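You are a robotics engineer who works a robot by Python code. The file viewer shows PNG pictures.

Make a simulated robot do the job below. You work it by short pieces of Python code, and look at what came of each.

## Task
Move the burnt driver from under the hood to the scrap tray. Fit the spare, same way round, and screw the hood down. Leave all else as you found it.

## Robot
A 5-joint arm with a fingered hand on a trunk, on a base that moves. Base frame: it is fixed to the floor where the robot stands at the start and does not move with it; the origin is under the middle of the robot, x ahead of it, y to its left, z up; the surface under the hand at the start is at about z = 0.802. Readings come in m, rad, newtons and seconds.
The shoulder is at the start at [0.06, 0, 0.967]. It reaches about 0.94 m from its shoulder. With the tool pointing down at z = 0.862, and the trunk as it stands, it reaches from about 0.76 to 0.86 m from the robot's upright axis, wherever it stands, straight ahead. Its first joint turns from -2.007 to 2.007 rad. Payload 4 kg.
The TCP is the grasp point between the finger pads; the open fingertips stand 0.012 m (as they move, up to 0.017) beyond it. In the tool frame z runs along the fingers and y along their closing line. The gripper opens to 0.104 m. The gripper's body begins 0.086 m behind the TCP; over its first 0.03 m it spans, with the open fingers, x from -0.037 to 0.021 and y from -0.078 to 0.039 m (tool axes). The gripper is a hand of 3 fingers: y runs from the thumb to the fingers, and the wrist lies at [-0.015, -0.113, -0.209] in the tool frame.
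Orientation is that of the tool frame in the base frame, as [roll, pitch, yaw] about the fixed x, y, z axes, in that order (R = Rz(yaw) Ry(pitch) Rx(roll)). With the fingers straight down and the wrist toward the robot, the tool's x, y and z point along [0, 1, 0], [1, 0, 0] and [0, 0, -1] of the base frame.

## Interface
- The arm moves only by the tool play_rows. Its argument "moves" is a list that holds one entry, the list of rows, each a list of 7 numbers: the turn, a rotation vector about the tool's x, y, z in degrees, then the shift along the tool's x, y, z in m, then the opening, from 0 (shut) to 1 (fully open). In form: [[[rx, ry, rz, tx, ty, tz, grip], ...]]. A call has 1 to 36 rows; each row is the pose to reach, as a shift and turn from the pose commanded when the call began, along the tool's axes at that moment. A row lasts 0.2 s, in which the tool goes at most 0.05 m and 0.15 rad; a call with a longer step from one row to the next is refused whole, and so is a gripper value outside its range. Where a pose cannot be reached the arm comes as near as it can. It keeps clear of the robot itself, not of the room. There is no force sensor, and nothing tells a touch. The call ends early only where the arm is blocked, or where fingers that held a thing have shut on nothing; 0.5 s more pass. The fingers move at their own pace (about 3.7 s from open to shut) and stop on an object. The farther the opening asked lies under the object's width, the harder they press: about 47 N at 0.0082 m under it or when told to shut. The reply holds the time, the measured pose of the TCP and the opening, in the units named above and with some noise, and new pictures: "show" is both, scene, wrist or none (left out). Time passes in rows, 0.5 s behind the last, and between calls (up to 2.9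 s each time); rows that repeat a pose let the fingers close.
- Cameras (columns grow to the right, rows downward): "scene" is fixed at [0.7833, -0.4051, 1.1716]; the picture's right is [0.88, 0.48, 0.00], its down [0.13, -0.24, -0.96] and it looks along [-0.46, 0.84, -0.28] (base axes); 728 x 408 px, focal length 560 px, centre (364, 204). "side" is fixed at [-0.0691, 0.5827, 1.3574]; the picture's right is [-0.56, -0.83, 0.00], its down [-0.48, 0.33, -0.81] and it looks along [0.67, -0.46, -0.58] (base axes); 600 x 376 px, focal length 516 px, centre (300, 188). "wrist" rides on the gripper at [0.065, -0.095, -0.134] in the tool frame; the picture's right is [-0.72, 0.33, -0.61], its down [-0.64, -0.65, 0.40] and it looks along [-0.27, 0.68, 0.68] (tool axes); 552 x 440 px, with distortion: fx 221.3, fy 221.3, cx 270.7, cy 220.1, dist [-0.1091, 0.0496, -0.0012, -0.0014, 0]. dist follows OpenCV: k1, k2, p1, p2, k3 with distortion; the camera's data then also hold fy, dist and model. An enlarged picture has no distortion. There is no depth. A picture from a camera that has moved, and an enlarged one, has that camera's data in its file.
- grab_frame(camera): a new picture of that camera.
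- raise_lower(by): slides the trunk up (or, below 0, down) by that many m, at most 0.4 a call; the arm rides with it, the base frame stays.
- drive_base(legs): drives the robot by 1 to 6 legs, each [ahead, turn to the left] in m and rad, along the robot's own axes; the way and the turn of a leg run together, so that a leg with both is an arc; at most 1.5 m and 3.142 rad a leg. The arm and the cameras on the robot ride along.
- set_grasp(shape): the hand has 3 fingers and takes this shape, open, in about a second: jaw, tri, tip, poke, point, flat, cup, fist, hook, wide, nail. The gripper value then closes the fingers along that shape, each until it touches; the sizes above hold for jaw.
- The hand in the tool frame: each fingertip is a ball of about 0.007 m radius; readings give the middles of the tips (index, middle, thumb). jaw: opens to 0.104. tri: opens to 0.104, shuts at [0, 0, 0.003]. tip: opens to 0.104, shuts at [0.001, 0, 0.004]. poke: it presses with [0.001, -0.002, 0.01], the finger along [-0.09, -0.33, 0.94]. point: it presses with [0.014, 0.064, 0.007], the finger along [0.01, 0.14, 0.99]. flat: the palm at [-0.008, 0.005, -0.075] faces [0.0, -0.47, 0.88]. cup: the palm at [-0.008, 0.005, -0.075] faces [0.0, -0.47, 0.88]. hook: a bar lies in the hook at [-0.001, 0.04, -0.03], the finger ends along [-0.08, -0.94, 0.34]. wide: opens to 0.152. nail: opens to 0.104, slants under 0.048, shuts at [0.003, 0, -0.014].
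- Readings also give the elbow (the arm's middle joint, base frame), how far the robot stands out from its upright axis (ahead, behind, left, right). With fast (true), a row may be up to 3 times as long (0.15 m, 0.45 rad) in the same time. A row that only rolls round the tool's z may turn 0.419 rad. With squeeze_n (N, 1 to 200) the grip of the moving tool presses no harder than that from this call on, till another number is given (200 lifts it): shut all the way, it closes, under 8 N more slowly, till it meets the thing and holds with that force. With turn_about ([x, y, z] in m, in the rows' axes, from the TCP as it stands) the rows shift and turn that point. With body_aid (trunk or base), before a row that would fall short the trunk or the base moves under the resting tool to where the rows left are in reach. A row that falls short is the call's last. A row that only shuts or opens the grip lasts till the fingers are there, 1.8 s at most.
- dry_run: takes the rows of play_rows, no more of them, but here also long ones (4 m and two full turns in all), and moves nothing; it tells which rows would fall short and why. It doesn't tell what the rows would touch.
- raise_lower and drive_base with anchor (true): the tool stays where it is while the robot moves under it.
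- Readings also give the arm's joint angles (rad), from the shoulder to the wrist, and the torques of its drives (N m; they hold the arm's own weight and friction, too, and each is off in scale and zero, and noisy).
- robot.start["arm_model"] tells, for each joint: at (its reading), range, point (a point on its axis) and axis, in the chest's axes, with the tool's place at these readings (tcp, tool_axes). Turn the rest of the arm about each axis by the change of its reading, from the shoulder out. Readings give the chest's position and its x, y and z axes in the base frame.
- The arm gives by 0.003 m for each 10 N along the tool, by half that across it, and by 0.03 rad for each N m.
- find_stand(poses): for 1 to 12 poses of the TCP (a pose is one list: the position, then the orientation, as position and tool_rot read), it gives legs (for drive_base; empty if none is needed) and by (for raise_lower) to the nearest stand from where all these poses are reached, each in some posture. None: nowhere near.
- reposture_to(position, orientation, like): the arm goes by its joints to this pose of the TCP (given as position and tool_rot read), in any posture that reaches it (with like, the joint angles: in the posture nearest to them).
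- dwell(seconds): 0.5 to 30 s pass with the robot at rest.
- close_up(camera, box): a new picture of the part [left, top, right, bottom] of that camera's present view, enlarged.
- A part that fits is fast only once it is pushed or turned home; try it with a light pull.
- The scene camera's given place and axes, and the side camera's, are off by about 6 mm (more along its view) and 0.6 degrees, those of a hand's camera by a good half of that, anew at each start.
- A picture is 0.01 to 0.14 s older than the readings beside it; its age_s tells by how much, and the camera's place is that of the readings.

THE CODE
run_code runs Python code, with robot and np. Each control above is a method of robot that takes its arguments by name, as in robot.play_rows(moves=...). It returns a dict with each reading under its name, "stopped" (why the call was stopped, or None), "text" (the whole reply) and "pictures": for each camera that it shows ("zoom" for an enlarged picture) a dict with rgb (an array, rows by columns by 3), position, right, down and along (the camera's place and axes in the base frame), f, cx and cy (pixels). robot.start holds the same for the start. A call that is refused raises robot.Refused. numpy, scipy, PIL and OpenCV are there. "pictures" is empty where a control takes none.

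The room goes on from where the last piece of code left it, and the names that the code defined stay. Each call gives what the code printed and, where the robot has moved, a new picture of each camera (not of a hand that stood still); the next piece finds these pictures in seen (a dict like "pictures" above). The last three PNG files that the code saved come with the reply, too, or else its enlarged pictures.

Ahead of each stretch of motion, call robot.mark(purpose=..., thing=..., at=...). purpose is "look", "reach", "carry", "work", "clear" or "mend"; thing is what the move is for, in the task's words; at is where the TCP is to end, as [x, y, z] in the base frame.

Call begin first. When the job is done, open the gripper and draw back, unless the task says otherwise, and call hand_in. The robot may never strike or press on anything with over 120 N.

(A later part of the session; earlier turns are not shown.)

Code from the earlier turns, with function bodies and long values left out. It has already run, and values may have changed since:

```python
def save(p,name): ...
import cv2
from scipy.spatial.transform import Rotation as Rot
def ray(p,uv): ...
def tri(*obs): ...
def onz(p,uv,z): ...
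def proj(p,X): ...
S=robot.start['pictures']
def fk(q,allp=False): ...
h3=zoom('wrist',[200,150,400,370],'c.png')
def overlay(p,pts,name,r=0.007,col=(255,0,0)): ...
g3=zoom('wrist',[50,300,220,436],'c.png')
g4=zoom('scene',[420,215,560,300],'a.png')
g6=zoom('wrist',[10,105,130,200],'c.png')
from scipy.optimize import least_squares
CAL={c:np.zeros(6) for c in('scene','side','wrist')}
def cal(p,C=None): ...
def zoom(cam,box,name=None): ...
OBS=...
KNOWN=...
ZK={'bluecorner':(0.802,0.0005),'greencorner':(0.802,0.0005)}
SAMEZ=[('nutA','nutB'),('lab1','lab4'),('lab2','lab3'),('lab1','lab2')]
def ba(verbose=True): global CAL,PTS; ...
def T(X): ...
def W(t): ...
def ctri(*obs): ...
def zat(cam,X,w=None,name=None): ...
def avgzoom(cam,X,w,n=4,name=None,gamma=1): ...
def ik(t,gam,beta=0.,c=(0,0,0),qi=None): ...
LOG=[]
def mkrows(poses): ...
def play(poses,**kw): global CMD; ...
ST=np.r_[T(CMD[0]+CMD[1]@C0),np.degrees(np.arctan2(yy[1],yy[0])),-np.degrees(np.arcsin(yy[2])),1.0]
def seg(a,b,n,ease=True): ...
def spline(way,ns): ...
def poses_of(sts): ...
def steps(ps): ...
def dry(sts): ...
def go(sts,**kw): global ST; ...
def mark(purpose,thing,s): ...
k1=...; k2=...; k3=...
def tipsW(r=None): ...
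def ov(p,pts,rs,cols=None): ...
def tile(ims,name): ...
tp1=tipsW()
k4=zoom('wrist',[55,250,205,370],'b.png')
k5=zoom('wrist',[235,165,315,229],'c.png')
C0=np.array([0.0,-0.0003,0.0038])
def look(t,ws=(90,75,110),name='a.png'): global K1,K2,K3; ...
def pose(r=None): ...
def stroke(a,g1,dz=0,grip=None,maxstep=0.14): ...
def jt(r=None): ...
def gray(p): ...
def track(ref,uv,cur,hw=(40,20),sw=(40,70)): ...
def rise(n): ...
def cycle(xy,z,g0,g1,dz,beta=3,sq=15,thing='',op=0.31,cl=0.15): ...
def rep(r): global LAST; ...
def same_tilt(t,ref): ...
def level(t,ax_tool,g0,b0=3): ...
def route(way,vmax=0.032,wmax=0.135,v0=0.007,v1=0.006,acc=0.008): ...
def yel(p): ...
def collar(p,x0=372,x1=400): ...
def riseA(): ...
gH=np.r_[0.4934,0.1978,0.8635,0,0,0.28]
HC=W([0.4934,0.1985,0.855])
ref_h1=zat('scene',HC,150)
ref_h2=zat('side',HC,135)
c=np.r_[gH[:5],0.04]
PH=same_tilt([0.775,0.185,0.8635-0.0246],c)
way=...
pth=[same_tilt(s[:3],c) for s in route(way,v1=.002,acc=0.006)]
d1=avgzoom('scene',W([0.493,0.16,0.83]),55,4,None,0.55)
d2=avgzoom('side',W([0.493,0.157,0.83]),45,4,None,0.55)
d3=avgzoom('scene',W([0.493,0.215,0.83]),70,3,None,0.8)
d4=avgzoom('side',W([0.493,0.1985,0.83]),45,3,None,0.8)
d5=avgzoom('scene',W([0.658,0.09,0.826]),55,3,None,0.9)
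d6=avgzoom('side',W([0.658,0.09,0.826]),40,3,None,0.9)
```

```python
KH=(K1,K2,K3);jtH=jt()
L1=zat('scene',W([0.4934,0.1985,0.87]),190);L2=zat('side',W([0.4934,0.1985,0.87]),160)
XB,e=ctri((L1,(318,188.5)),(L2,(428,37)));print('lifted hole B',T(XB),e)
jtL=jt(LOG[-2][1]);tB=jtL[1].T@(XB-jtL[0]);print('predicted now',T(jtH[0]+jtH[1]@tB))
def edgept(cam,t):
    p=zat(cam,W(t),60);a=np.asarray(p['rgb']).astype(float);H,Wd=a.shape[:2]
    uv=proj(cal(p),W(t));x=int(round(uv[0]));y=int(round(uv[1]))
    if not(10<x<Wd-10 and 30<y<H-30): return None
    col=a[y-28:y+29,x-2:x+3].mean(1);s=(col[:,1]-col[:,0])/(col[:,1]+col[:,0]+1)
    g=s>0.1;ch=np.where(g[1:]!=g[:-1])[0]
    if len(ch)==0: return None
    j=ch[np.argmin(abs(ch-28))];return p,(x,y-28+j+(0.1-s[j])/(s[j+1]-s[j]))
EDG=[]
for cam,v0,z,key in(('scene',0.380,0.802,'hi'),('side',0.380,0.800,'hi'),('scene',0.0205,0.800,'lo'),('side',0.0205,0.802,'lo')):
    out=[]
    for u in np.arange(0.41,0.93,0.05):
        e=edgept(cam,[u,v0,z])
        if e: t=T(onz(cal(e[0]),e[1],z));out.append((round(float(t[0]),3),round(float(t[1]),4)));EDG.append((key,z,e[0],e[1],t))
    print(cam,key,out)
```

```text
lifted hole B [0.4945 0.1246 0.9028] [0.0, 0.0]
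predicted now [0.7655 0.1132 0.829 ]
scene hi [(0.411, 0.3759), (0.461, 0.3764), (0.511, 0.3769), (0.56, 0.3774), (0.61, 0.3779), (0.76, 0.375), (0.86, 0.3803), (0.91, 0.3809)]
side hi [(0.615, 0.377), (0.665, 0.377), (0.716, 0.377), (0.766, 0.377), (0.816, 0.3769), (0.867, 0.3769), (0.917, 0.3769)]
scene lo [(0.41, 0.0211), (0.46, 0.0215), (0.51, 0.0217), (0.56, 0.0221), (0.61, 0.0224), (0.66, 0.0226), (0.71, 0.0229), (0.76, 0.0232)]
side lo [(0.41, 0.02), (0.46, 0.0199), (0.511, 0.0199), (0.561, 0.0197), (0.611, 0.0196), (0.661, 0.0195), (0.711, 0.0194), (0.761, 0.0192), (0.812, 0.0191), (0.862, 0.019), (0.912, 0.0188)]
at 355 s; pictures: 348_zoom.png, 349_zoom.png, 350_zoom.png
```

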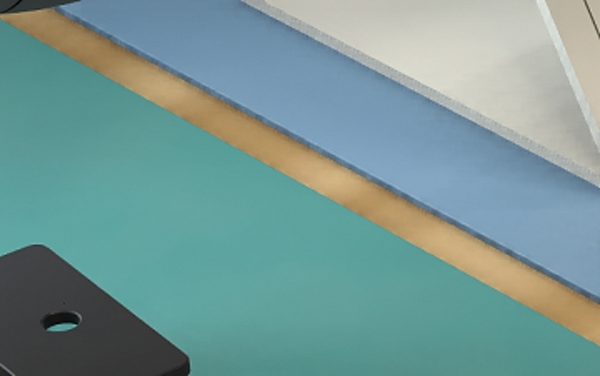

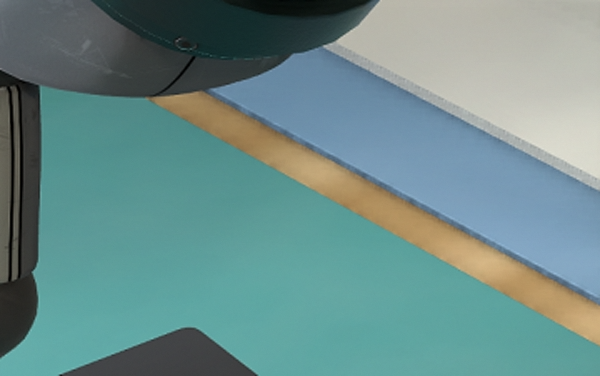

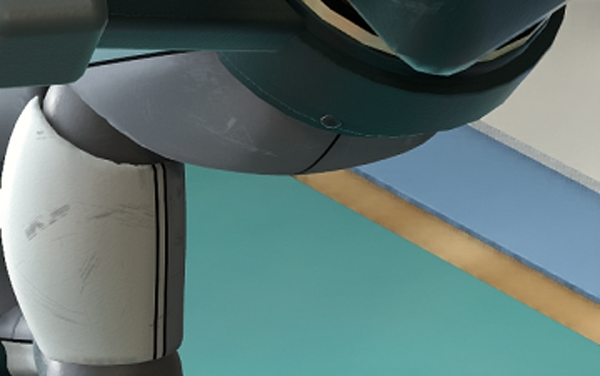

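```python
EDG=[e for e in EDG if not(e[0]=='hi' and e[2]['cam']=='scene' and abs(e[4][0]-0.76)<0.01)]
OBS['hB1']=[(L1,(318,188.5)),(L2,(428,37))]
OBS['hB2']=[(KH[0],(357,281)),(KH[1],(459,111))]
OBS['hA2']=[(KH[0],(384,115)),(KH[1],(115,246))]
OBS['sp1']=[(d5,(278,179.5)),(d6,(272,299))]
OBS['sp2']=[(d5,(259,298.5)),(d6,(421,213.5))]
OBS['sp3']=[(d5,(473,205.5)),(d6,(169,238))]
OBS['bp']=[(d1,(476,242)),(d2,(179.5,214.5))]
OBS['dot']=[(d1,(181,325.5)),(d2,(425.5,365))]
OBS['shpot']=[(d3,(272,248)),(d4,(361.5,241))]
OBS['nutB']+=[(k3,(273.5,241))];OBS['nutA']+=[(k4,(97,129))]
OBS['pot']+=[(k5,(308,154))];OBS['lab1']+=[(k5,(169,319))];OBS['lab2']+=[(k5,(165,274))];OBS['lab4']+=[(k5,(392,271))]
SAMEZ+=[('sp1','sp2'),('sp1','sp3')]
KNOWN+=[(tp1[0],k2,(261,95),5),(tp1[2],k2,(346,222),5),(tp1[0],k1,(466,214),6),(tp1[2],k1,(262,131),6)]
WV={id(h3):0,id(g3):0,id(g6):0,id(k3):1,id(k4):1,id(k5):1}
def ba2():
    global CAL,PTS2
    names=list(OBS);cams=list(CAL)
    X0=np.array([tri(*[(cal(p),uv) for p,uv in OBS[n]])[0] for n in names])
    def res(x,det=False):
        C={c:x[6*i:6*i+6] for i,c in enumerate(cams)};nu=x[18:30].reshape(2,6);ang,vh,vl,th,zt=x[30:35];X=dict(zip(names,x[35:].reshape(-1,3)));r=[];cache={}
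        def cp(p):
            if id(p) not in cache: cache[id(p)]=cal(p,{'wrist':C['wrist']+nu[WV[id(p)]]}) if p['cam']=='wrist' else cal(p,C)
            return cache[id(p)]
        for c in cams: r+=list(C[c]/((0.55 if c=='wrist' else 1)*np.array([.004,.004,.007,.007,.007,.007])))
        r+=list((nu/[.0009,.0009,.0009,.002,.002,.002]).ravel())
        for n in names:
            for p,uv in OBS[n]:
                e=(proj(cp(p),X[n])-uv);r+=list(e/0.8)
                if det and np.linalg.norm(e)>1.8: print(n,p['cam'],e)
        for Xk,p,uv,sg in KNOWN: r+=list((proj(cp(p),Xk)-uv)/sg)
        for n in ZK: r.append((X[n][2]-zt)/0.0004)
        r+=[(zt-0.802)/0.0005,(th-0.002)/0.0005]
        for a,b in SAMEZ: r.append((X[a][2]-X[b][2])/0.0002)
        for key,z,p,uv,_ in EDG:
            t=T(onz(cp(p),uv,zt if z>0.801 else zt-th));r.append((t[1]-ang*(t[0]-0.5)-(vh if key=='hi' else vl))/0.0005)
        d=T(X['nutA']-X['nutB'])
        return np.array(r)
    s=least_squares(res,np.r_[np.concatenate([CAL[c] for c in cams]),np.zeros(12),0,.377,.02,.002,.802,X0.ravel()],x_scale=0.001)
    CAL={c:s.x[6*i:6*i+6] for i,c in enumerate(cams)};PTS2=dict(zip(names,s.x[35:].reshape(-1,3)))
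    res(s.x,True);print(CAL,s.cost,s.x[18:35])
    for n in names: print(n,T(PTS2[n]))
CAL1=dict(CAL);ba2()
```

```text
{'scene': array([ 0.0056,  0.0047,  0.0016,  0.0099, -0.0043, -0.0061]), 'side': array([-0.0005, -0.0009, -0.0014, -0.0021,  0.001 , -0.0028]), 'wrist': array([-0.0009, -0.0007, -0.0013, -0.0012, -0.0026, -0.0005])} 25.857872619211676 [-0.0001  0.0001  0.0006 -0.0007  0.0006 -0.0009 -0.0001 -0.0002 -0.0007  0.0004 -0.0013  0.0007  0.0025  0.3786  0.0207  0.0015  0.8022]
nutA [0.4914 0.2737 0.8687]
nutB [0.4917 0.1252 0.8687]
rivNE [0.4496 0.1188 0.8081]
pot [0.6573 0.0813 0.8239]
gear [ 0.4619 -0.0355  0.8116]
shaft [ 0.4569 -0.1055  0.8505]
boss [ 0.5271 -0.0683  0.8163]
bluecorner [0.3858 0.0079 0.8022]
greencorner [0.386  0.0204 0.8022]
ncbtn [0.5962 0.437  0.848 ]
ring [0.6438 0.5135 0.8125]
lab1 [0.6184 0.1148 0.8129]
lab2 [0.6313 0.1147 0.813 ]
lab3 [0.6186 0.0645 0.813 ]
lab4 [0.6315 0.0648 0.8128]
hB1 [0.4933 0.1252 0.9029]
hB2 [0.7656 0.1135 0.8301]
hA2 [0.7865 0.2602 0.8285]
sp1 [0.6482 0.1037 0.8201]
sp2 [0.6484 0.0794 0.8201]
sp3 [0.6667 0.1038 0.8201]
bp [0.5029 0.1664 0.8246]
dot [0.4717 0.1574 0.8144]
shpot [0.4815 0.1996 0.8286]
at 355 s; pictures: none, as the robot has not moved
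```

```python
PTS_old=dict(PTS)
sc=(PTS2['sp2']+PTS2['sp3'])/2;print(T(sc))
def loc(X): d=T(X-sc);return np.array([d[1],-d[0],d[2]])*1000
for n,a,b in [('pcb +x near',(261,166),(272,315)),('pcb -x near',(237,311),(449,208)),('pcb +x far',(492,196),(142,244)),
 ('hs +x near top',(310,45),(264,177)),('hs -x near top',(298,114),(352,130)),('hs +x far top',(460,64),(181,137)),('hs -x far top',(451,135),(272,85)),
 ('hs base -x near',(290,260),(357,237)),('pin -x near',(251,372),(425,265)),('pot',(362,267),(359,161))]:
    X,e=ctri((d5,a),(d6,b));print(n,loc(X).round(2),e)
for n,a,b in [('burnt pcb +u+v',(515,238),(144,211)),('burnt pcb -u-v',(199,288),(461,229)),('hs +u+v',(472,120),(191,106)),('hs +u -v',(442,167),(272,51))]:
    X,e=ctri((d1,a),(d2,b));print(n,T(X),e)
for n,a,b in [('sh pcb +u+v',(456,265),(138,211)),('sh hs +u+v',(424,174),(182,104)),('sh hs +u -v',(402,208),(272,48))]:
    X,e=ctri((d3,a),(d4,b));print(n,T(X),e)
print('cap',T(onz(cal(d1),(524,372),0.8235)),T(onz(cal(d1),(613,216),0.8235)))
print('blue',T(ctri((d3,(574,346)),(d4,(164,55)))[0]),T(ctri((d3,(598,346)),(d4,(121,29)))[0]),T(ctri((d3,(578,292)),(d4,(42,142)))[0]))
```

```text
[0.6575 0.0916 0.8201]
pcb +x near [14.16 11.32 -0.08] [0.0002, 0.0002]
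pcb -x near [-15.25  10.89   0.08] [0.0, 0.0]
pcb +x far [ 15.05 -10.8   -0.17] [0.0, 0.0]
hs +x near top [10.08  7.1  15.66] [0.0, 0.0]
hs -x near top [-3.98  7.1  15.39] [0.0, 0.0]
hs +x far top [10.9  -6.91 15.29] [0.0, 0.0]
hs -x far top [-3.89 -7.05 15.34] [0.0001, 0.0001]
hs base -x near [-3.66  6.97 -0.11] [0.0, 0.0]
pin -x near [-12.25   9.34  -7.64] [0.0001, 0.0001]
pot [-10.8   -0.04   4.07] [0.0001, 0.0001]
burnt pcb +u+v [0.5066 0.1687 0.8245] [0.0001, 0.0001]
burnt pcb -u-v [0.477  0.1458 0.8248] [0.0001, 0.0001]
hs +u+v [0.5027 0.1642 0.84  ] [0.0, 0.0]
hs +u -v [0.5027 0.1508 0.8401] [0.0, 0.0]
sh pcb +u+v [0.5067 0.2105 0.8246] [0.0, 0.0]
sh hs +u+v [0.5027 0.2062 0.8403] [0.0002, 0.0002]
sh hs +u -v [0.5025 0.1927 0.8402] [0.0001, 0.0001]
cap [0.5152 0.1382 0.8235] [0.5152 0.1799 0.8235]
blue [0.5275 0.1891 0.8228] [0.5321 0.1901 0.8237] [0.525  0.2091 0.823 ]
at 355 s; pictures: none, as the robot has not moved
```

```python
pH,RH,_=ik(gH[:3],gH[3],gH[4],C0);pH=pH+W([-0.0012,0.0012,-0.0003])
def toolray(p,uv,P,R):
    o,d=ray(cal(p),uv);return R.T@(o-P),R.T@d
def hub(o1,o2,P,R):
    (a,da),(b,db)=toolray(*o1,P,R),toolray(*o2,P,R)
    s=np.linalg.solve(np.array([da[1:],-db[1:]]).T,b[1:]-a[1:]);return a+s[0]*da,b+s[1]*db
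print('mid DIP',hub((ref_h1,(360,122)),(ref_h2,(315,64)),pH,RH))
print('thumb IP',hub((ref_h1,(263,131)),(ref_h2,(359,161)),pH,RH))
print('idx DIP',hub((ref_h1,(459,168)),(ref_h2,(223,92)),pH,RH))
def atx(p,uv,P,R,x):
    a,d=toolray(p,uv,P,R);return a+d*(x-a[0])/d[0]
print('mid PIP open',atx(ref_h1,(453,143),pH,RH,-0.0195))
print('closed DIP',atx(KH[0],(370,90),*jtH,-0.018),'PIP',atx(KH[0],(451,133),*jtH,-0.0195))
for g in (0,):
    p,R,q=ik([0.4953,0.1573,0.835],g,5,C0);print(T(R[:,2]),q)
    for c_ in ([-.018,0.003,-0.026],[-.018,0.003,-0.018],[-.018,-0.008,-0.035],[-.02,.033,-0.015]): print(T(p+R@c_))
```

```text
mid DIP (array([-0.0173,  0.0046, -0.0323]), array([-0.0026,  0.0046, -0.0323]))
thumb IP (array([-0.0061, -0.0298, -0.0161]), array([ 0.0073, -0.0298, -0.0161]))
idx DIP (array([-0.008 ,  0.0316, -0.0114]), array([ 0.0086,  0.0316, -0.0114]))
mid PIP open [-0.0195  0.033  -0.0298]
closed DIP [-0.018  -0.002  -0.0443] PIP [-0.0195  0.0242 -0.0328]
[-0.0851  0.2145 -0.973 ] [-0.5332  0.1882  0.      2.2454  0.      0.1155  0.3926]
[0.5008 0.1333 0.8599]
[0.5001 0.135  0.8521]
[0.4906 0.1314 0.8696]
[0.5297 0.1337 0.8461]
at 355 s; pictures: none, as the robot has not moved
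```

```python
dn=ST.copy();dn[2]-=0.002
go([dn,dn]);PH=dn.copy()
op=dn.copy();op[5]=0.26
mark('clear','hood',op);go([op])
gD=np.r_[0.4953+0.0010,0.1573-0.0010,0.835,0.1,5,0.24]
mark('reach','burnt driver',gD)
preD=gD+[0,0,0.010,0,0,0]
go(route([op,op+[0,0,.02,0,0,0],np.r_[0.73,0.181,0.885,-8,1,.24],np.r_[0.53,0.160,0.888,-1,5,.24],preD+[0,0,.02,0,0,0],preD],v0=.003,v1=.002))
look(ST[:3]-[0,0,.005],(70,60,90))
```

```text
t 355.4 stop None jerr [-0.5  1.6  0.5] rerr [0.4 2.3 0.4] open 0.0123 idx [0.0009 0.011  0.0028] th [ 0.     -0.0116  0.0023] tq [-0.33, -19.25, -6.66, -0.57, 0.16]
t 356.7 stop None jerr [-0.9  1.6  0.2] rerr [-0.8  1.  -0.2] open 0.0277 idx [0.0001 0.0208 0.0044] th [-0.0005 -0.0215  0.0027] tq [-0.63, -19.56, -7.32, -0.57, 0.11]
t 360.0 stop None jerr [-1.   0.2 -0.2] rerr [-0.4  1.   0.4] open 0.0206 idx [-0.0001  0.0196  0.0048] th [-0.0004 -0.0198  0.003 ] tq [-0.41, -10.05, -6.01, -0.44, 0.06]
at 360 s; pictures: scene, wrist, side, a.png
```

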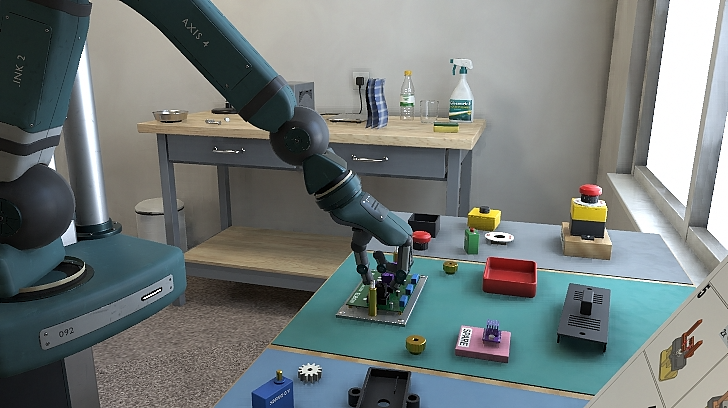

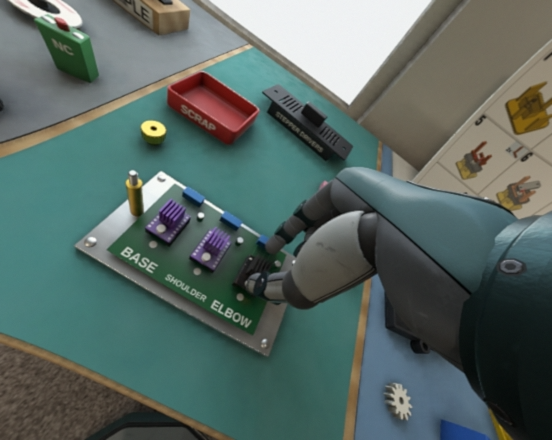

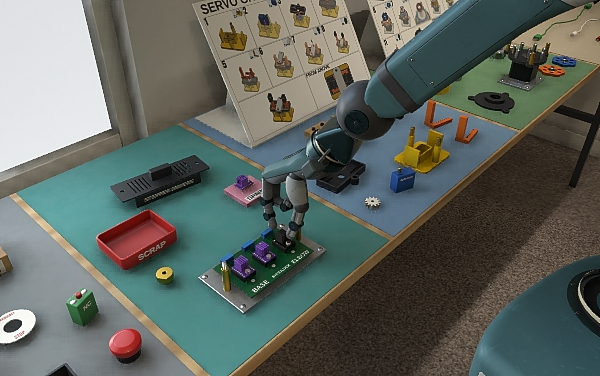

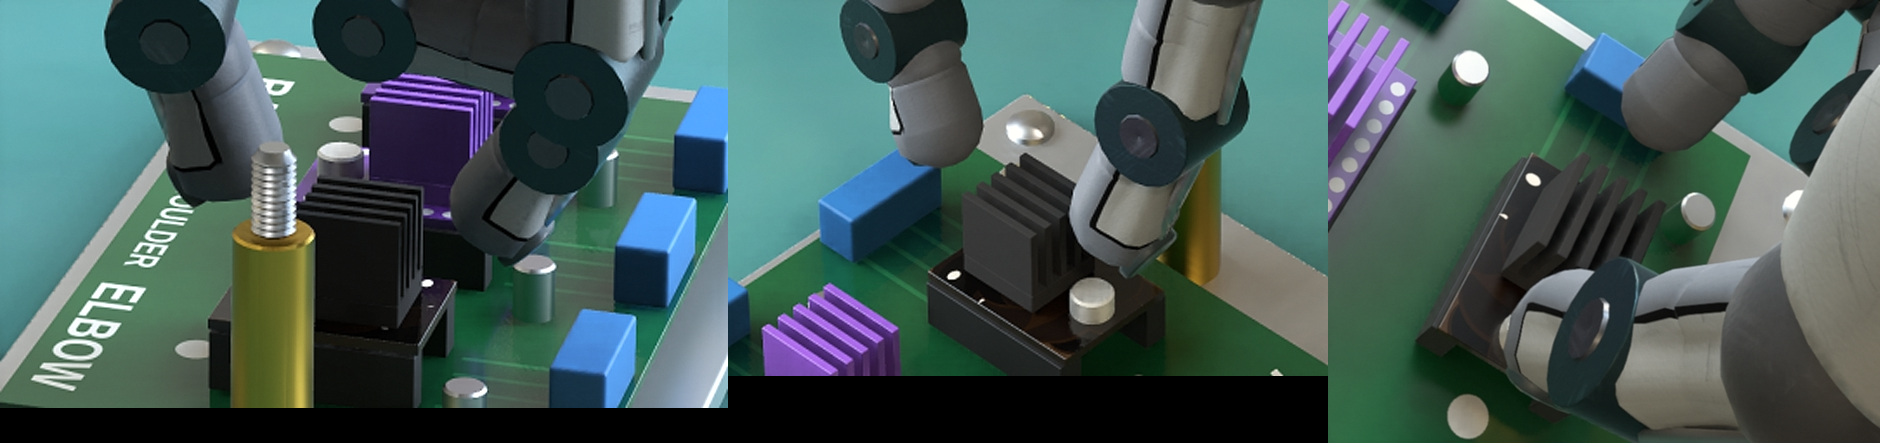

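```python
print('idx',T(ctri((K1,(498,207)),(K2,(211,124)))[0]),'thumb',T(ctri((K1,(231,155)),(K2,(388,220)))[0]))
P,R=jt()
for n,a,b in(('thumb',(164,40),(409,134)),('idx',(547,150),(139,40))):
    h=hub((K1,a),(K2,b),P,R);print(n,h,(h[0]+h[1])/2)
print(T(P+R@C0),ST)
```

```text
idx [0.5154 0.1564 0.8421] thumb [0.4772 0.1563 0.8449]
thumb (array([-0.0055, -0.0271, -0.0155]), array([ 0.0066, -0.0271, -0.0155])) [ 0.0006 -0.0271 -0.0155]
idx (array([-0.0059,  0.0271, -0.0103]), array([ 0.0097,  0.0271, -0.0103])) [ 0.0019  0.0271 -0.0103]
[0.4953 0.1565 0.8448] [0.4963 0.1563 0.845  0.1    5.     0.24  ]
at 360 s; pictures: none, as the robot has not moved
```

```python
gD=np.r_[0.4958,0.1568,0.8358,0.1,5,0.24]
c=np.r_[gD[:5],0.03]
go(seg(ST,gD,3)+[c],squeeze_n=25)
look(ST[:3]-[0,0,.003],(70,60,90));KD0=(K1,K2,K3)
```

```text
t 362.0 stop None jerr [-0.7 -0.3  1. ] rerr [-1.5  0.2  0.2] open 0.0096 idx [0.0009 0.0097 0.0043] th [-0.0002 -0.0129  0.0043] tq [-0.71, -10.01, -5.91, -0.57, 0.12]
at 362 s; pictures: scene, wrist, side, a.png
```

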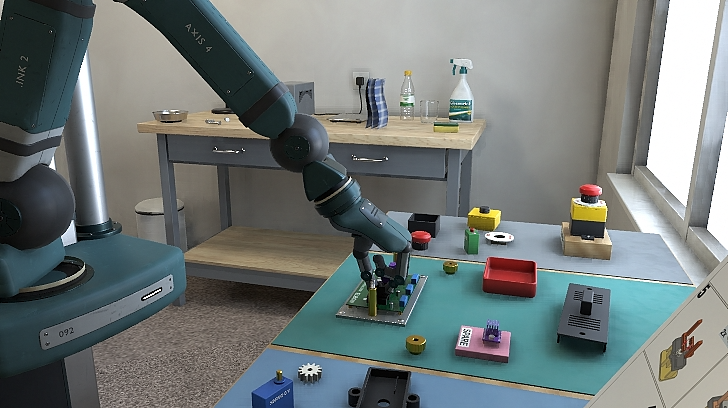

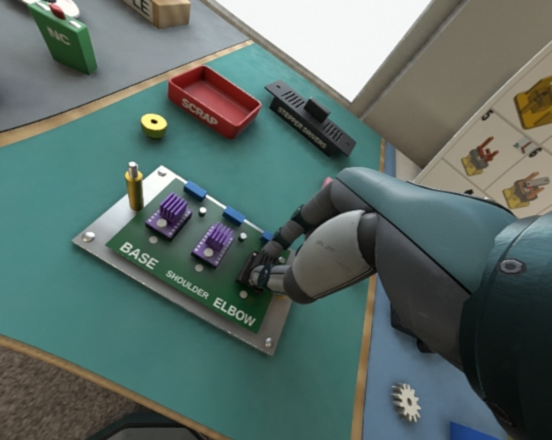

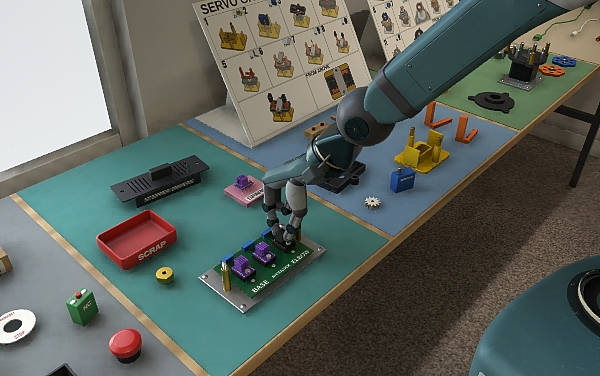

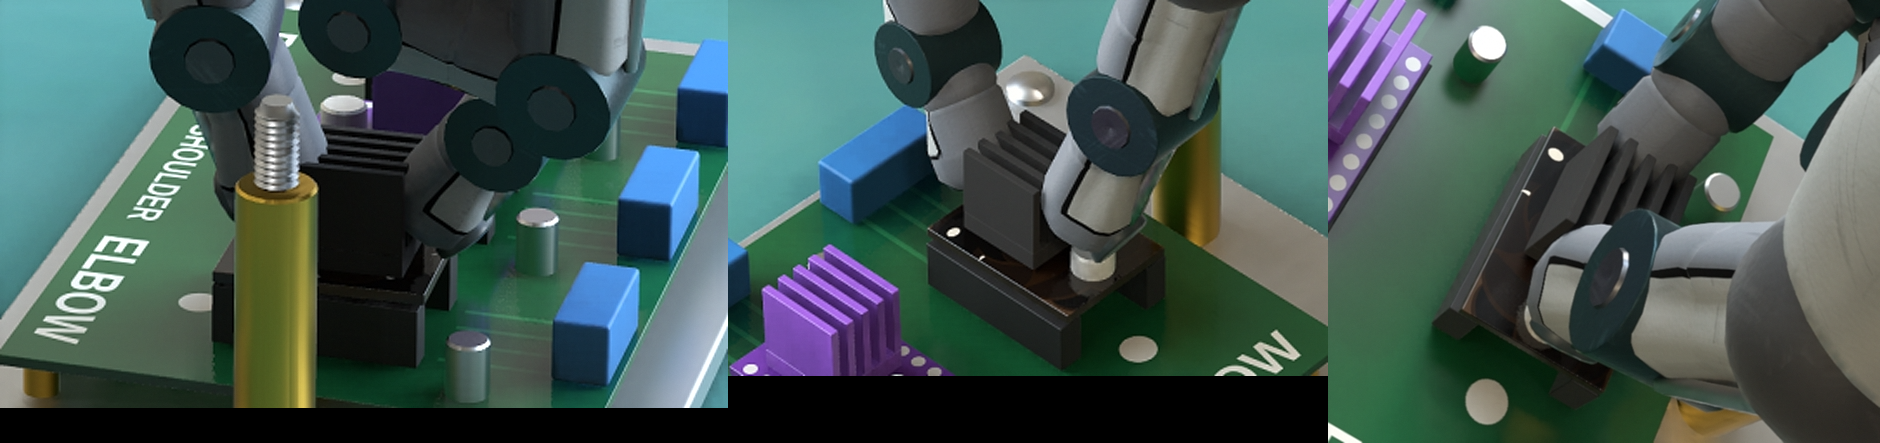

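```python
jD=jt()
mark('work','burnt driver',c+[0,0,.016,0,0,0])
go([c+[0,0,z,0,0,0] for z in(.001,.0025,.004,.006,.008,.010,.013,.016)])
look([0.4953,0.1573,0.836],(70,60,90));KD1=(K1,K2,K3)
tr=[T(onz(cal(g4),uv,0.823)) for uv in[(356,201),(585,223),(587,331),(332,303)]];print(tr,np.mean(tr,0))
print([T(onz(cal(S['side']),uv,0.823)) for uv in [(97,237),(149,209),(177,229),(122,262)]])
```

```text
t 363.9 stop None jerr [-0.5  0.8 -0.2] rerr [-0.4  2.  -0.9] open 0.0091 idx [0.0009 0.0097 0.0043] th [-0.0002 -0.0129  0.0043] tq [-0.82, -10.41, -5.95, -0.5, 0.09]
[array([0.6324, 0.3638, 0.823 ]), array([0.7111, 0.3654, 0.823 ]), array([0.7115, 0.2673, 0.823 ]), array([0.632 , 0.2666, 0.823 ])] [0.6718 0.3158 0.823 ]
[array([0.7135, 0.3505, 0.823 ]), array([0.7153, 0.2538, 0.823 ]), array([0.6379, 0.2528, 0.823 ]), array([0.6349, 0.3541, 0.823 ])]
at 364 s; pictures: scene, wrist, side, a.png
```

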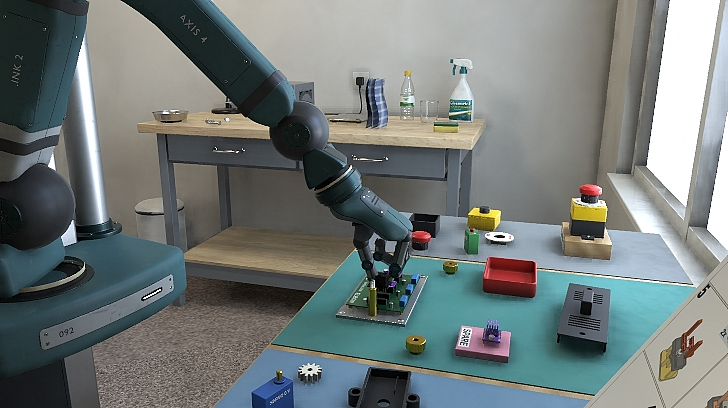

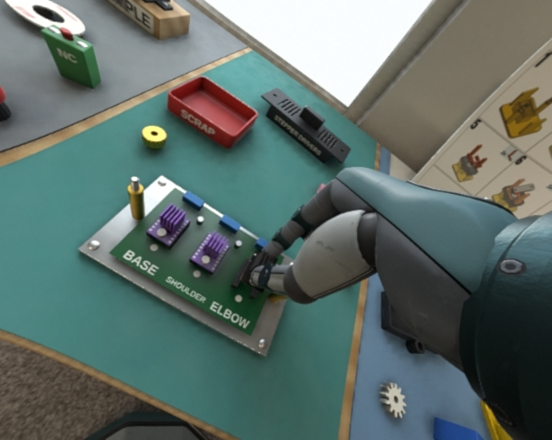

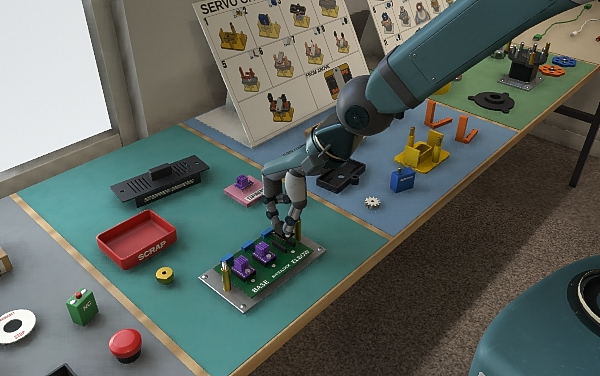

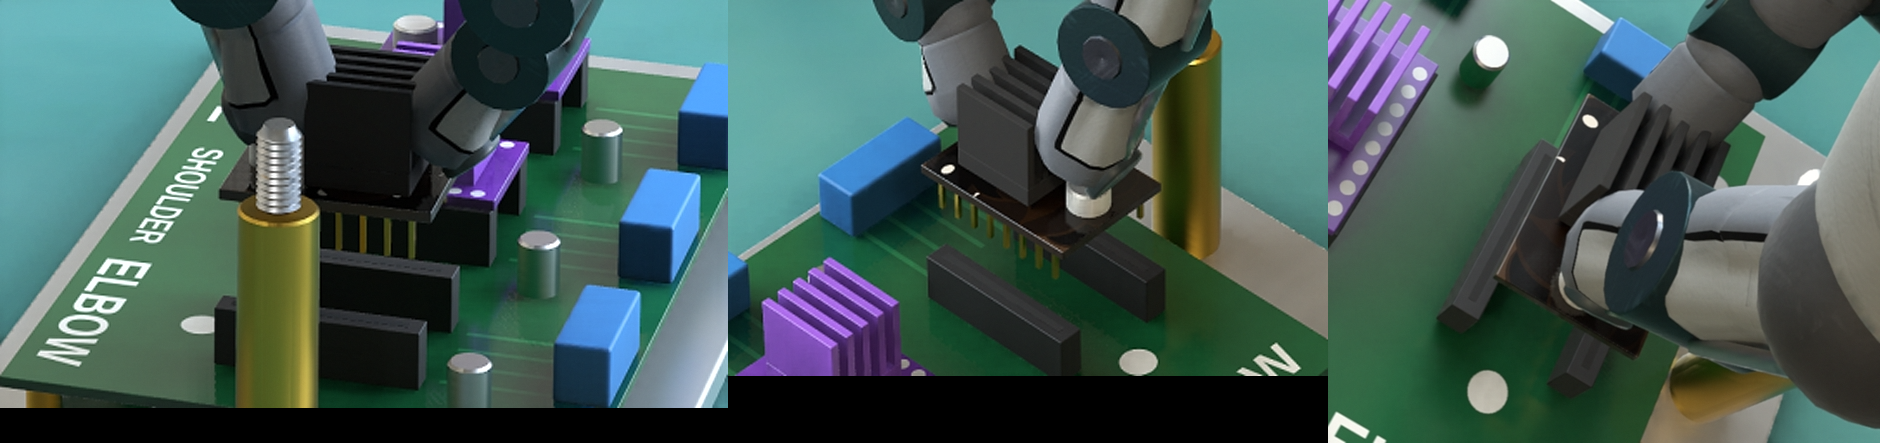

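```python
for z in(0.803,0.805,0.807): print(z,T(onz(cal(g4),(470,264),z)))
print(T(onz(cal(g4),(470,213),0.827)))
PT_=same_tilt([0.674,0.305,0.8248],c);print(PT_)
mark('carry','burnt driver',PT_)
way=[ST,c+[0.002,0,.04,0,0,0],same_tilt([0.56,0.205,0.888],c),same_tilt([0.665,0.297,0.87],c),same_tilt([0.674,0.305,0.845],c),PT_]
pth=[same_tilt(s[:3],c) for s in route(way,v1=.002)]
go(pth+[pth[-1]]);look(ST[:3]-[0,0,.008],(90,90,130))
```

```text
0.803 [0.6734 0.3655 0.803 ]
0.805 [0.6735 0.3604 0.805 ]
0.807 [0.6735 0.3553 0.807 ]
[0.6721 0.3527 0.827 ]
[0.674  0.305  0.8248 7.3093 5.     0.03  ]
t 366.8 stop None jerr [-1.3  1.1  0.7] rerr [-0.8  2.3  0.9] open 0.0091 idx [0.0009 0.0097 0.0043] th [ 0.0015 -0.0123  0.0032] tq [-0.59, -19.36, -6.93, -0.58, 0.12]
at 367 s; pictures: scene, wrist, side, a.png
```

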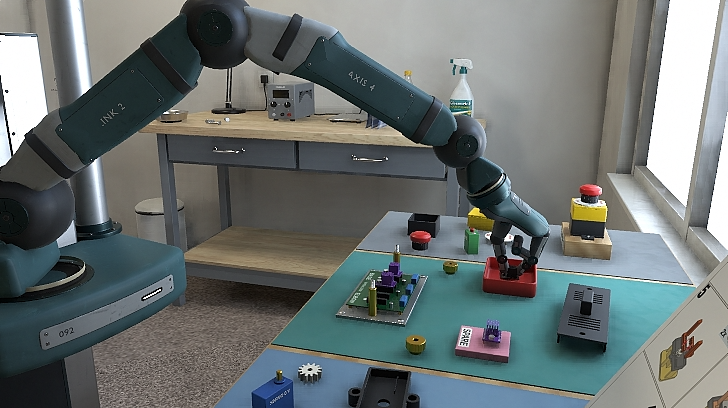

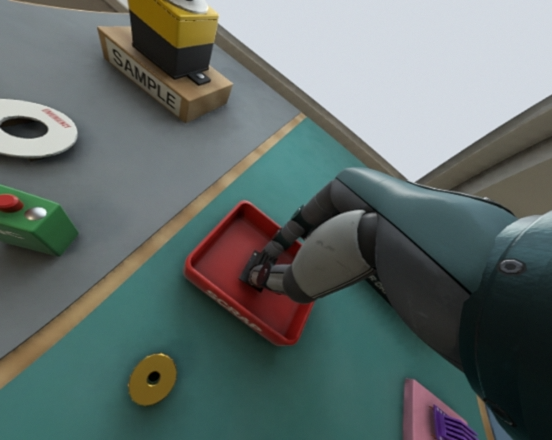

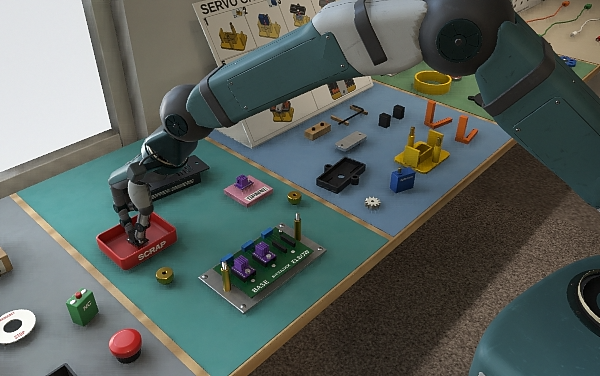

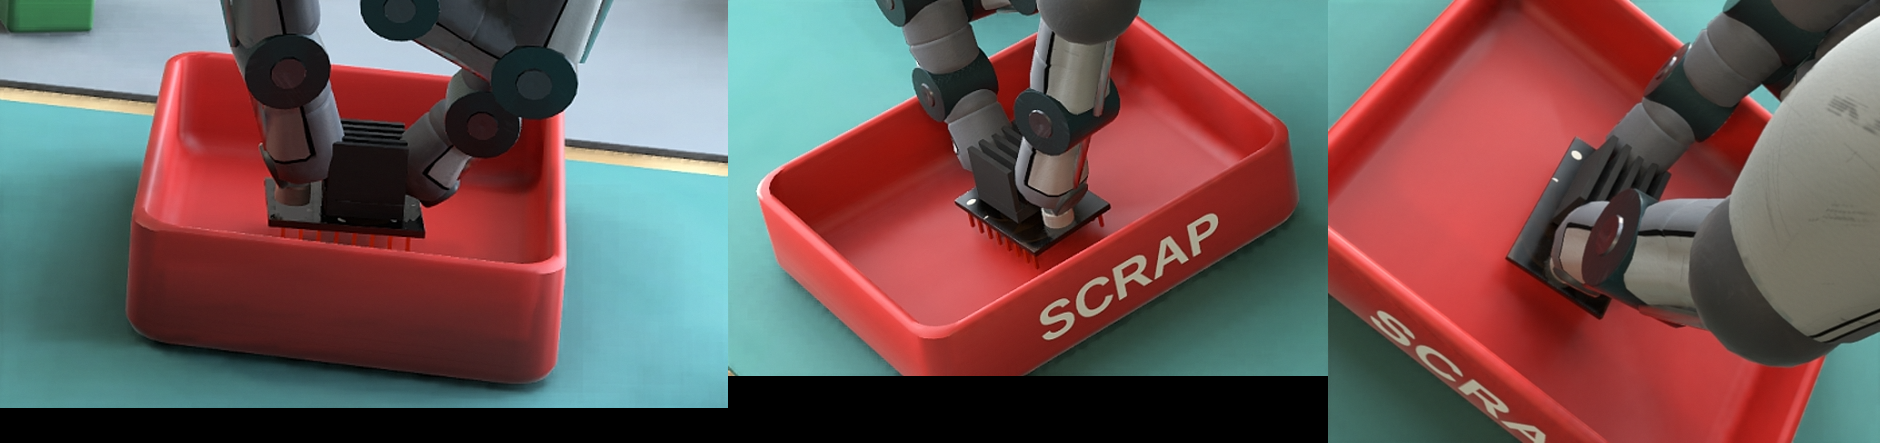

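```python
op=ST.copy();op[5]=0.24
mark('clear','burnt driver',op);go([op])
gS=np.r_[0.6584,0.0941,0.8308,12,4,0.24]
mark('reach','spare driver',gS)
pth=route([op,op+[0,0,.022,0,0,0],np.r_[0.672,0.27,0.868,8,4.5,.24],np.r_[0.660,0.115,0.868,11.5,4,.24],gS+[0,0,.018,0,0,0],gS],v0=.003,v1=.002)
go(pth);look(ST[:3]-[0,0,.004],(80,55,100))
tz=zat('side',W([0.672,0.305,0.815]),90,'b.png')
dry(stroke(np.r_[gS[:5],.03],-38,-0.001));print(same_tilt(gS[:3],c))
```

```text
t 368.1 stop None jerr [-1.7  0.9  1.2] rerr [-0.5  0.   0.3] open 0.0257 idx [0.0014 0.0199 0.0038] th [-0.0004 -0.021   0.003 ] tq [-0.37, -18.83, -7.18, -0.53, 0.07]
t 371.0 stop None jerr [-1.   0.5  0. ] rerr [-1.1 -0.1 -0.4] open 0.0255 idx [0.0005 0.0192 0.004 ] th [-0.0004 -0.021   0.003 ] tq [-1.04, -15.87, -6.85, -0.52, 0.19]
(np.float64(0.0005215666542552293), 0.13413335053376307) every row is in reach
fingertips at the last pose, as now bent (base frame): [[0.638, 0.23, 0.828], [0.601, 0.2, 0.86], [0.602, 0.246, 0.831]]
[  0.6584   0.0941   0.8308 -10.2076   5.       0.03  ]
at 371 s; pictures: scene, wrist, side, a.png, b.png
```

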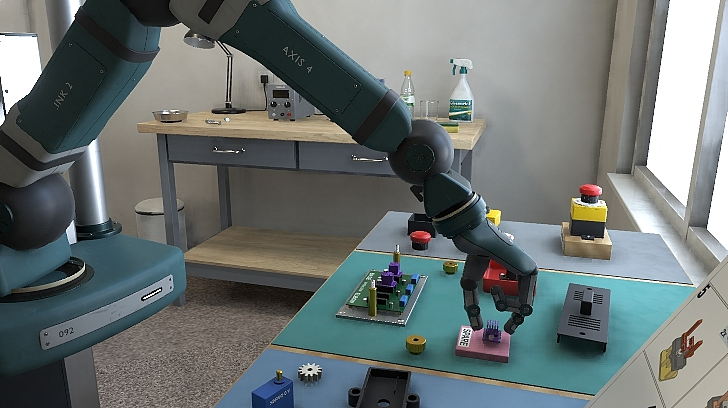

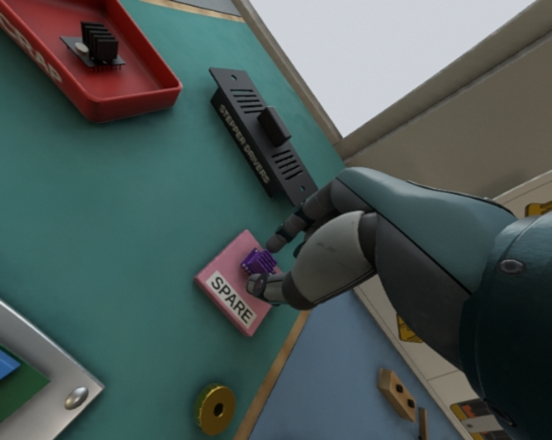

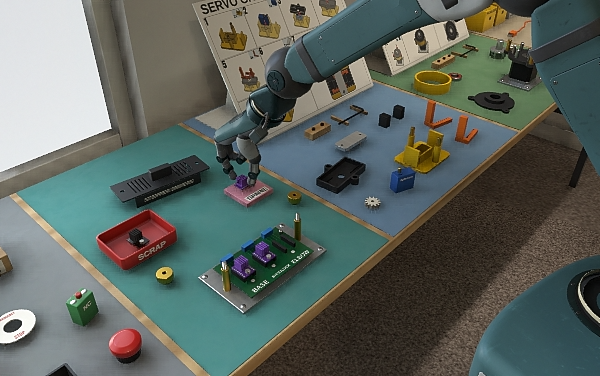

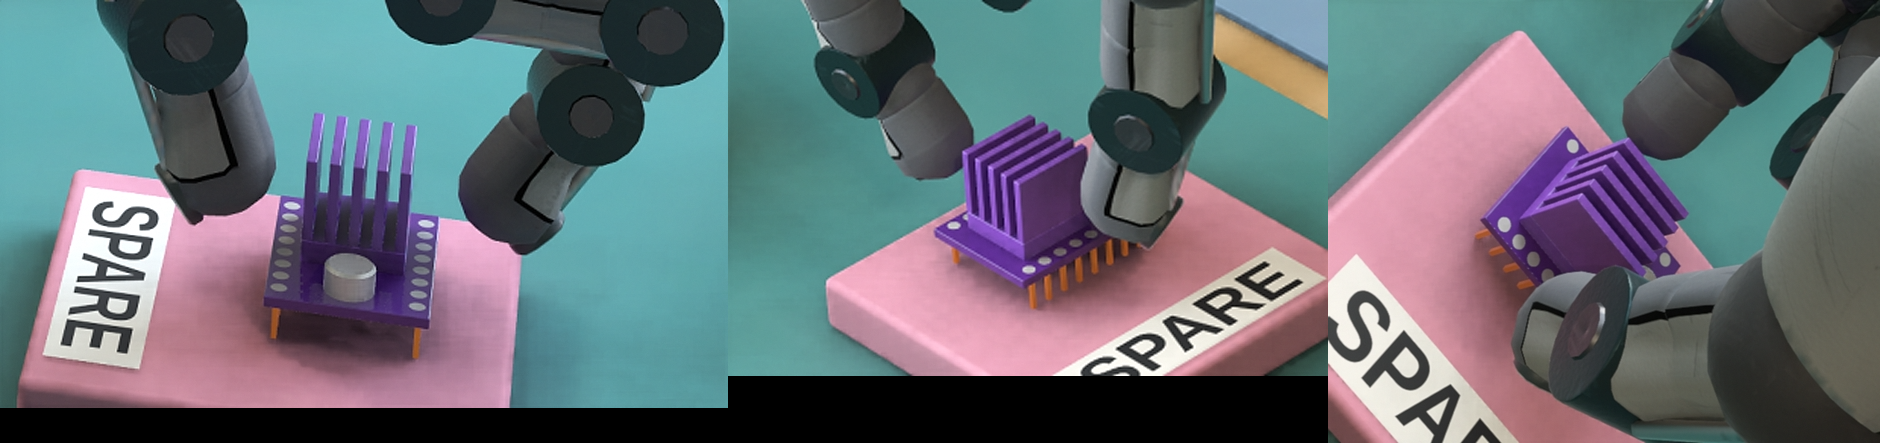

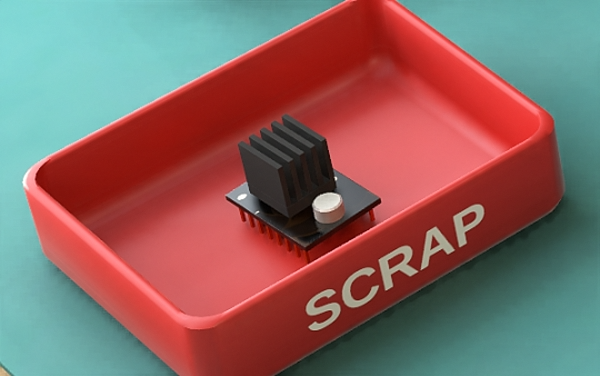

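```python
cS=np.r_[gS[:5],0.03]
go([cS,cS],squeeze_n=3)
if LAST['opening']>0.017: go([cS]*5)
mark('work','spare driver',np.r_[gS[:3],-38,4])
a=cS+[0,0,-0.0006,0,0,0]
go(stroke(a,-15,-0.0004,maxstep=0.11));look(ST[:3]-[0,0,.004],(80,55,100))
```

```text
t 372.5 stop None jerr [-0.2  0.6  0.8] rerr [-0.9  0.3 -0.4] open 0.0092 idx [0.0014 0.0121 0.0034] th [-0.001  -0.013   0.0037] tq [-0.53, -16.11, -6.5, -0.46, 0.13]
t 374.4 stop None jerr [-1.  -0.4  1.1] rerr [-1.2  0.4 -0.1] open 0.0089 idx [0.0014 0.0121 0.0034] th [-0.001  -0.013   0.0037] tq [-0.18, -14.44, -5.86, -0.48, 0.04]
at 374 s; pictures: scene, wrist, side, a.png
```

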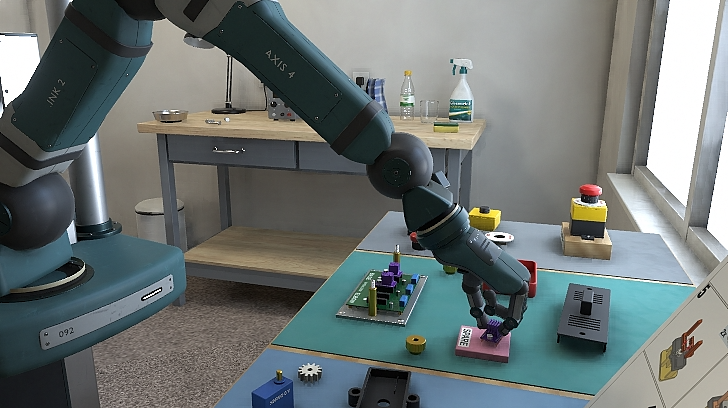

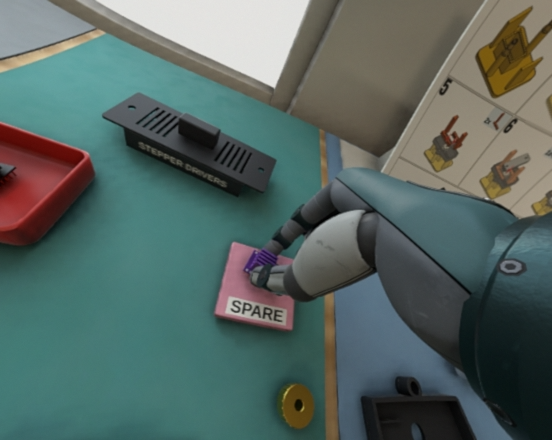

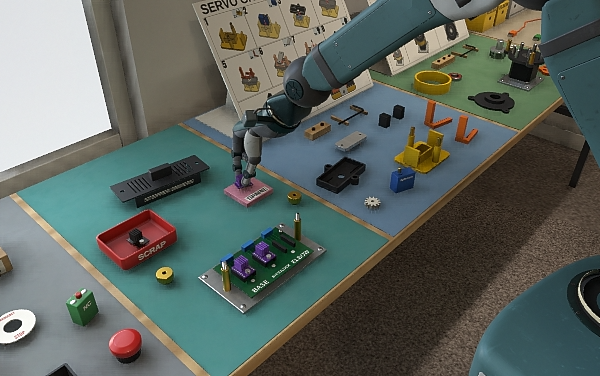

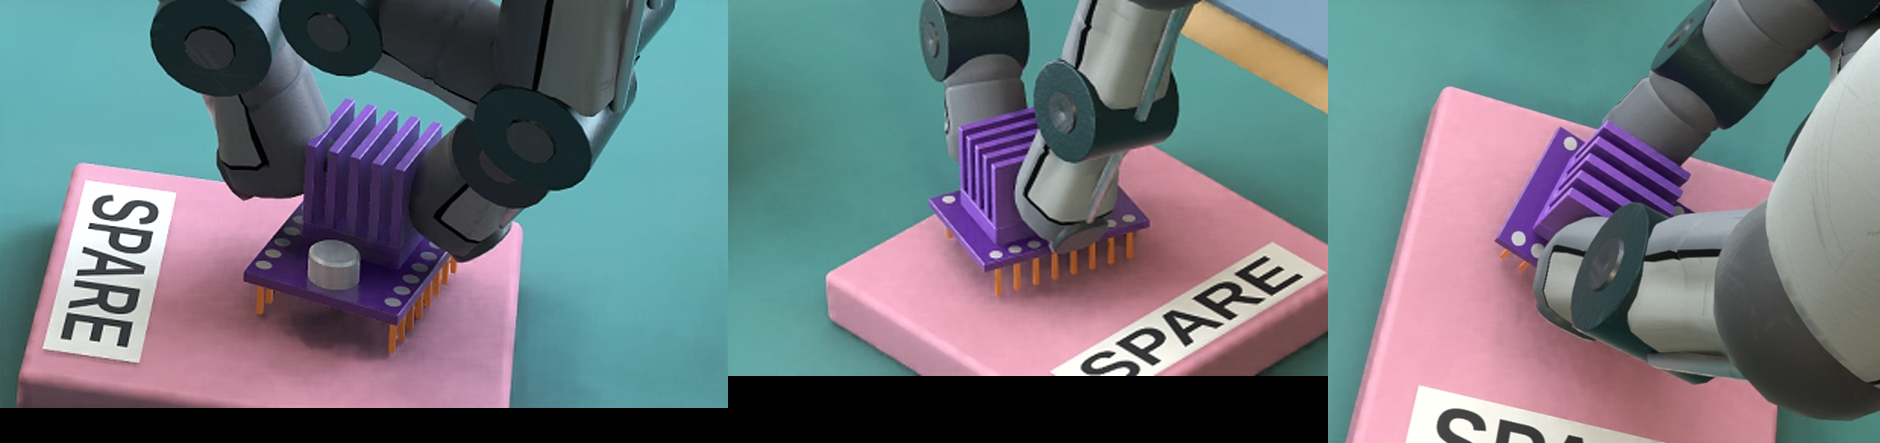

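```python
PADS=np.array([[(i-3.5)*0.00347,s*0.00925,0] for s in(1,-1) for i in range(8)])
def drv_pts(x,pts):
    R=Rot.from_euler('xyz',x[3:6],degrees=True).as_matrix();return W(np.array(pts)@R.T+x[:3])
def blobs(p):
    a=np.asarray(p['rgb']).astype(np.float32);a=cv2.GaussianBlur(a,(0,0),0.8)
    pur=((a[...,2]-a[...,1])>0.28*a[...,2])&(a[...,2]>a[...,0])&(a[...,0]>a[...,1])
    n,lab,stt,cen=cv2.connectedComponentsWithStats((~pur).astype(np.uint8),connectivity=4)
    out=[]
    for i in range(1,n):
        if 20<stt[i,4]<450:
            m=lab==i
            if a[...,1][m].mean()>60 and stt[i,4]>0.6*stt[i,2]*stt[i,3]: out.append(np.r_[cen[i],stt[i,4]])
    out=np.array(out).reshape(-1,3)
    if len(out)>2: out=out[out[:,2]>0.65*np.median(out[:,2])]
    return out[:,:2]
def box_edges(x0,x1,y0,y1,z0,z1):
    c=np.array([[x,y,z] for x in(x0,x1) for y in(y0,y1) for z in(z0,z1)])/1000
    return [(c[i],c[j]) for i in range(8) for j in range(i) if bin(i^j).count('1')==1]
WIRE=box_edges(-15,15,-11,11,0,0)+box_edges(-3.9,10.6,-7,7,15.4,15.4)+[(q+[0,0,-.0016],q+[0,0,-.0076]) for q in PADS[[0,7,8,15]]]
def draw(p,x,wire=None,col=(255,255,0),im=None,pads=True):
    im=np.ascontiguousarray(np.asarray(p['rgb']).astype(np.uint8)).copy() if im is None else im;q=cal(p)
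    for a,b in (wire or WIRE):
        uv=(proj(q,drv_pts(x,[a,b]))*16).round().astype(int);cv2.line(im,tuple(map(int,uv[0])),tuple(map(int,uv[1])),col,1,cv2.LINE_AA,4)
    if pads:
        for uv in proj(q,drv_pts(x,PADS)): cv2.circle(im,(int(uv[0]*16),int(uv[1]*16)),24,(255,0,0),-1,cv2.LINE_AA,4)
    return im
def fitdrv(x0,manual,views,name='b.png'):
    def solve(x,ob): 
        s=least_squares(lambda x:np.concatenate([proj(cal(p),drv_pts(x,[m]))[0]-uv for p,m,uv in ob]),x,x_scale=[.001]*3+[1]*3,loss='soft_l1');return s.x,s.fun
    x=np.array(x0,float)
    if manual: x,f=solve(x,manual)
    ob=[]
    for p in views:
        B=blobs(p);uv=proj(cal(p),drv_pts(x,PADS))
        for b in B:
            d=np.linalg.norm(uv-b,axis=1)
            if d.min()<5: ob.append((p,PADS[d.argmin()],b))
    x,f=solve(x,ob+(manual or []));print('driver',x,'n',[sum(o[0] is p for o in ob) for p in views],'rms %.2f'%np.sqrt(np.mean(f**2)))
    tile([draw(p,x) for p in views],name);return x
xs=fitdrv([0.657,0.092,0.82,0,0,70],[(K1,PADS[0],(264,265)),(K1,PADS[8],(393,302)),(K2,PADS[7],(267,255)),(K2,PADS[0],(401,218)),(K2,PADS[15],(221,200))],[K1,K2])
if abs(xs[3])<5 and abs(xs[4])<5:
    go(stroke(ST,-40,-0.0004,maxstep=0.11));look(ST[:3]-[0,0,.004],(80,55,100))
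```

```text
driver [ 0.6583  0.0924  0.8207  0.183  -2.8408 73.4306] n [8, 5] rms 0.59
t 376.4 stop None jerr [-1.3  0.5  1.1] rerr [-0.8 -0.1 -0.5] open 0.0086 idx [0.0014 0.0121 0.0034] th [ 0.0019 -0.0127  0.0029] tq [0.18, -12.89, -4.2, -0.41, -0.06]
at 376 s; pictures: scene, wrist, side, b.png, a.png
```

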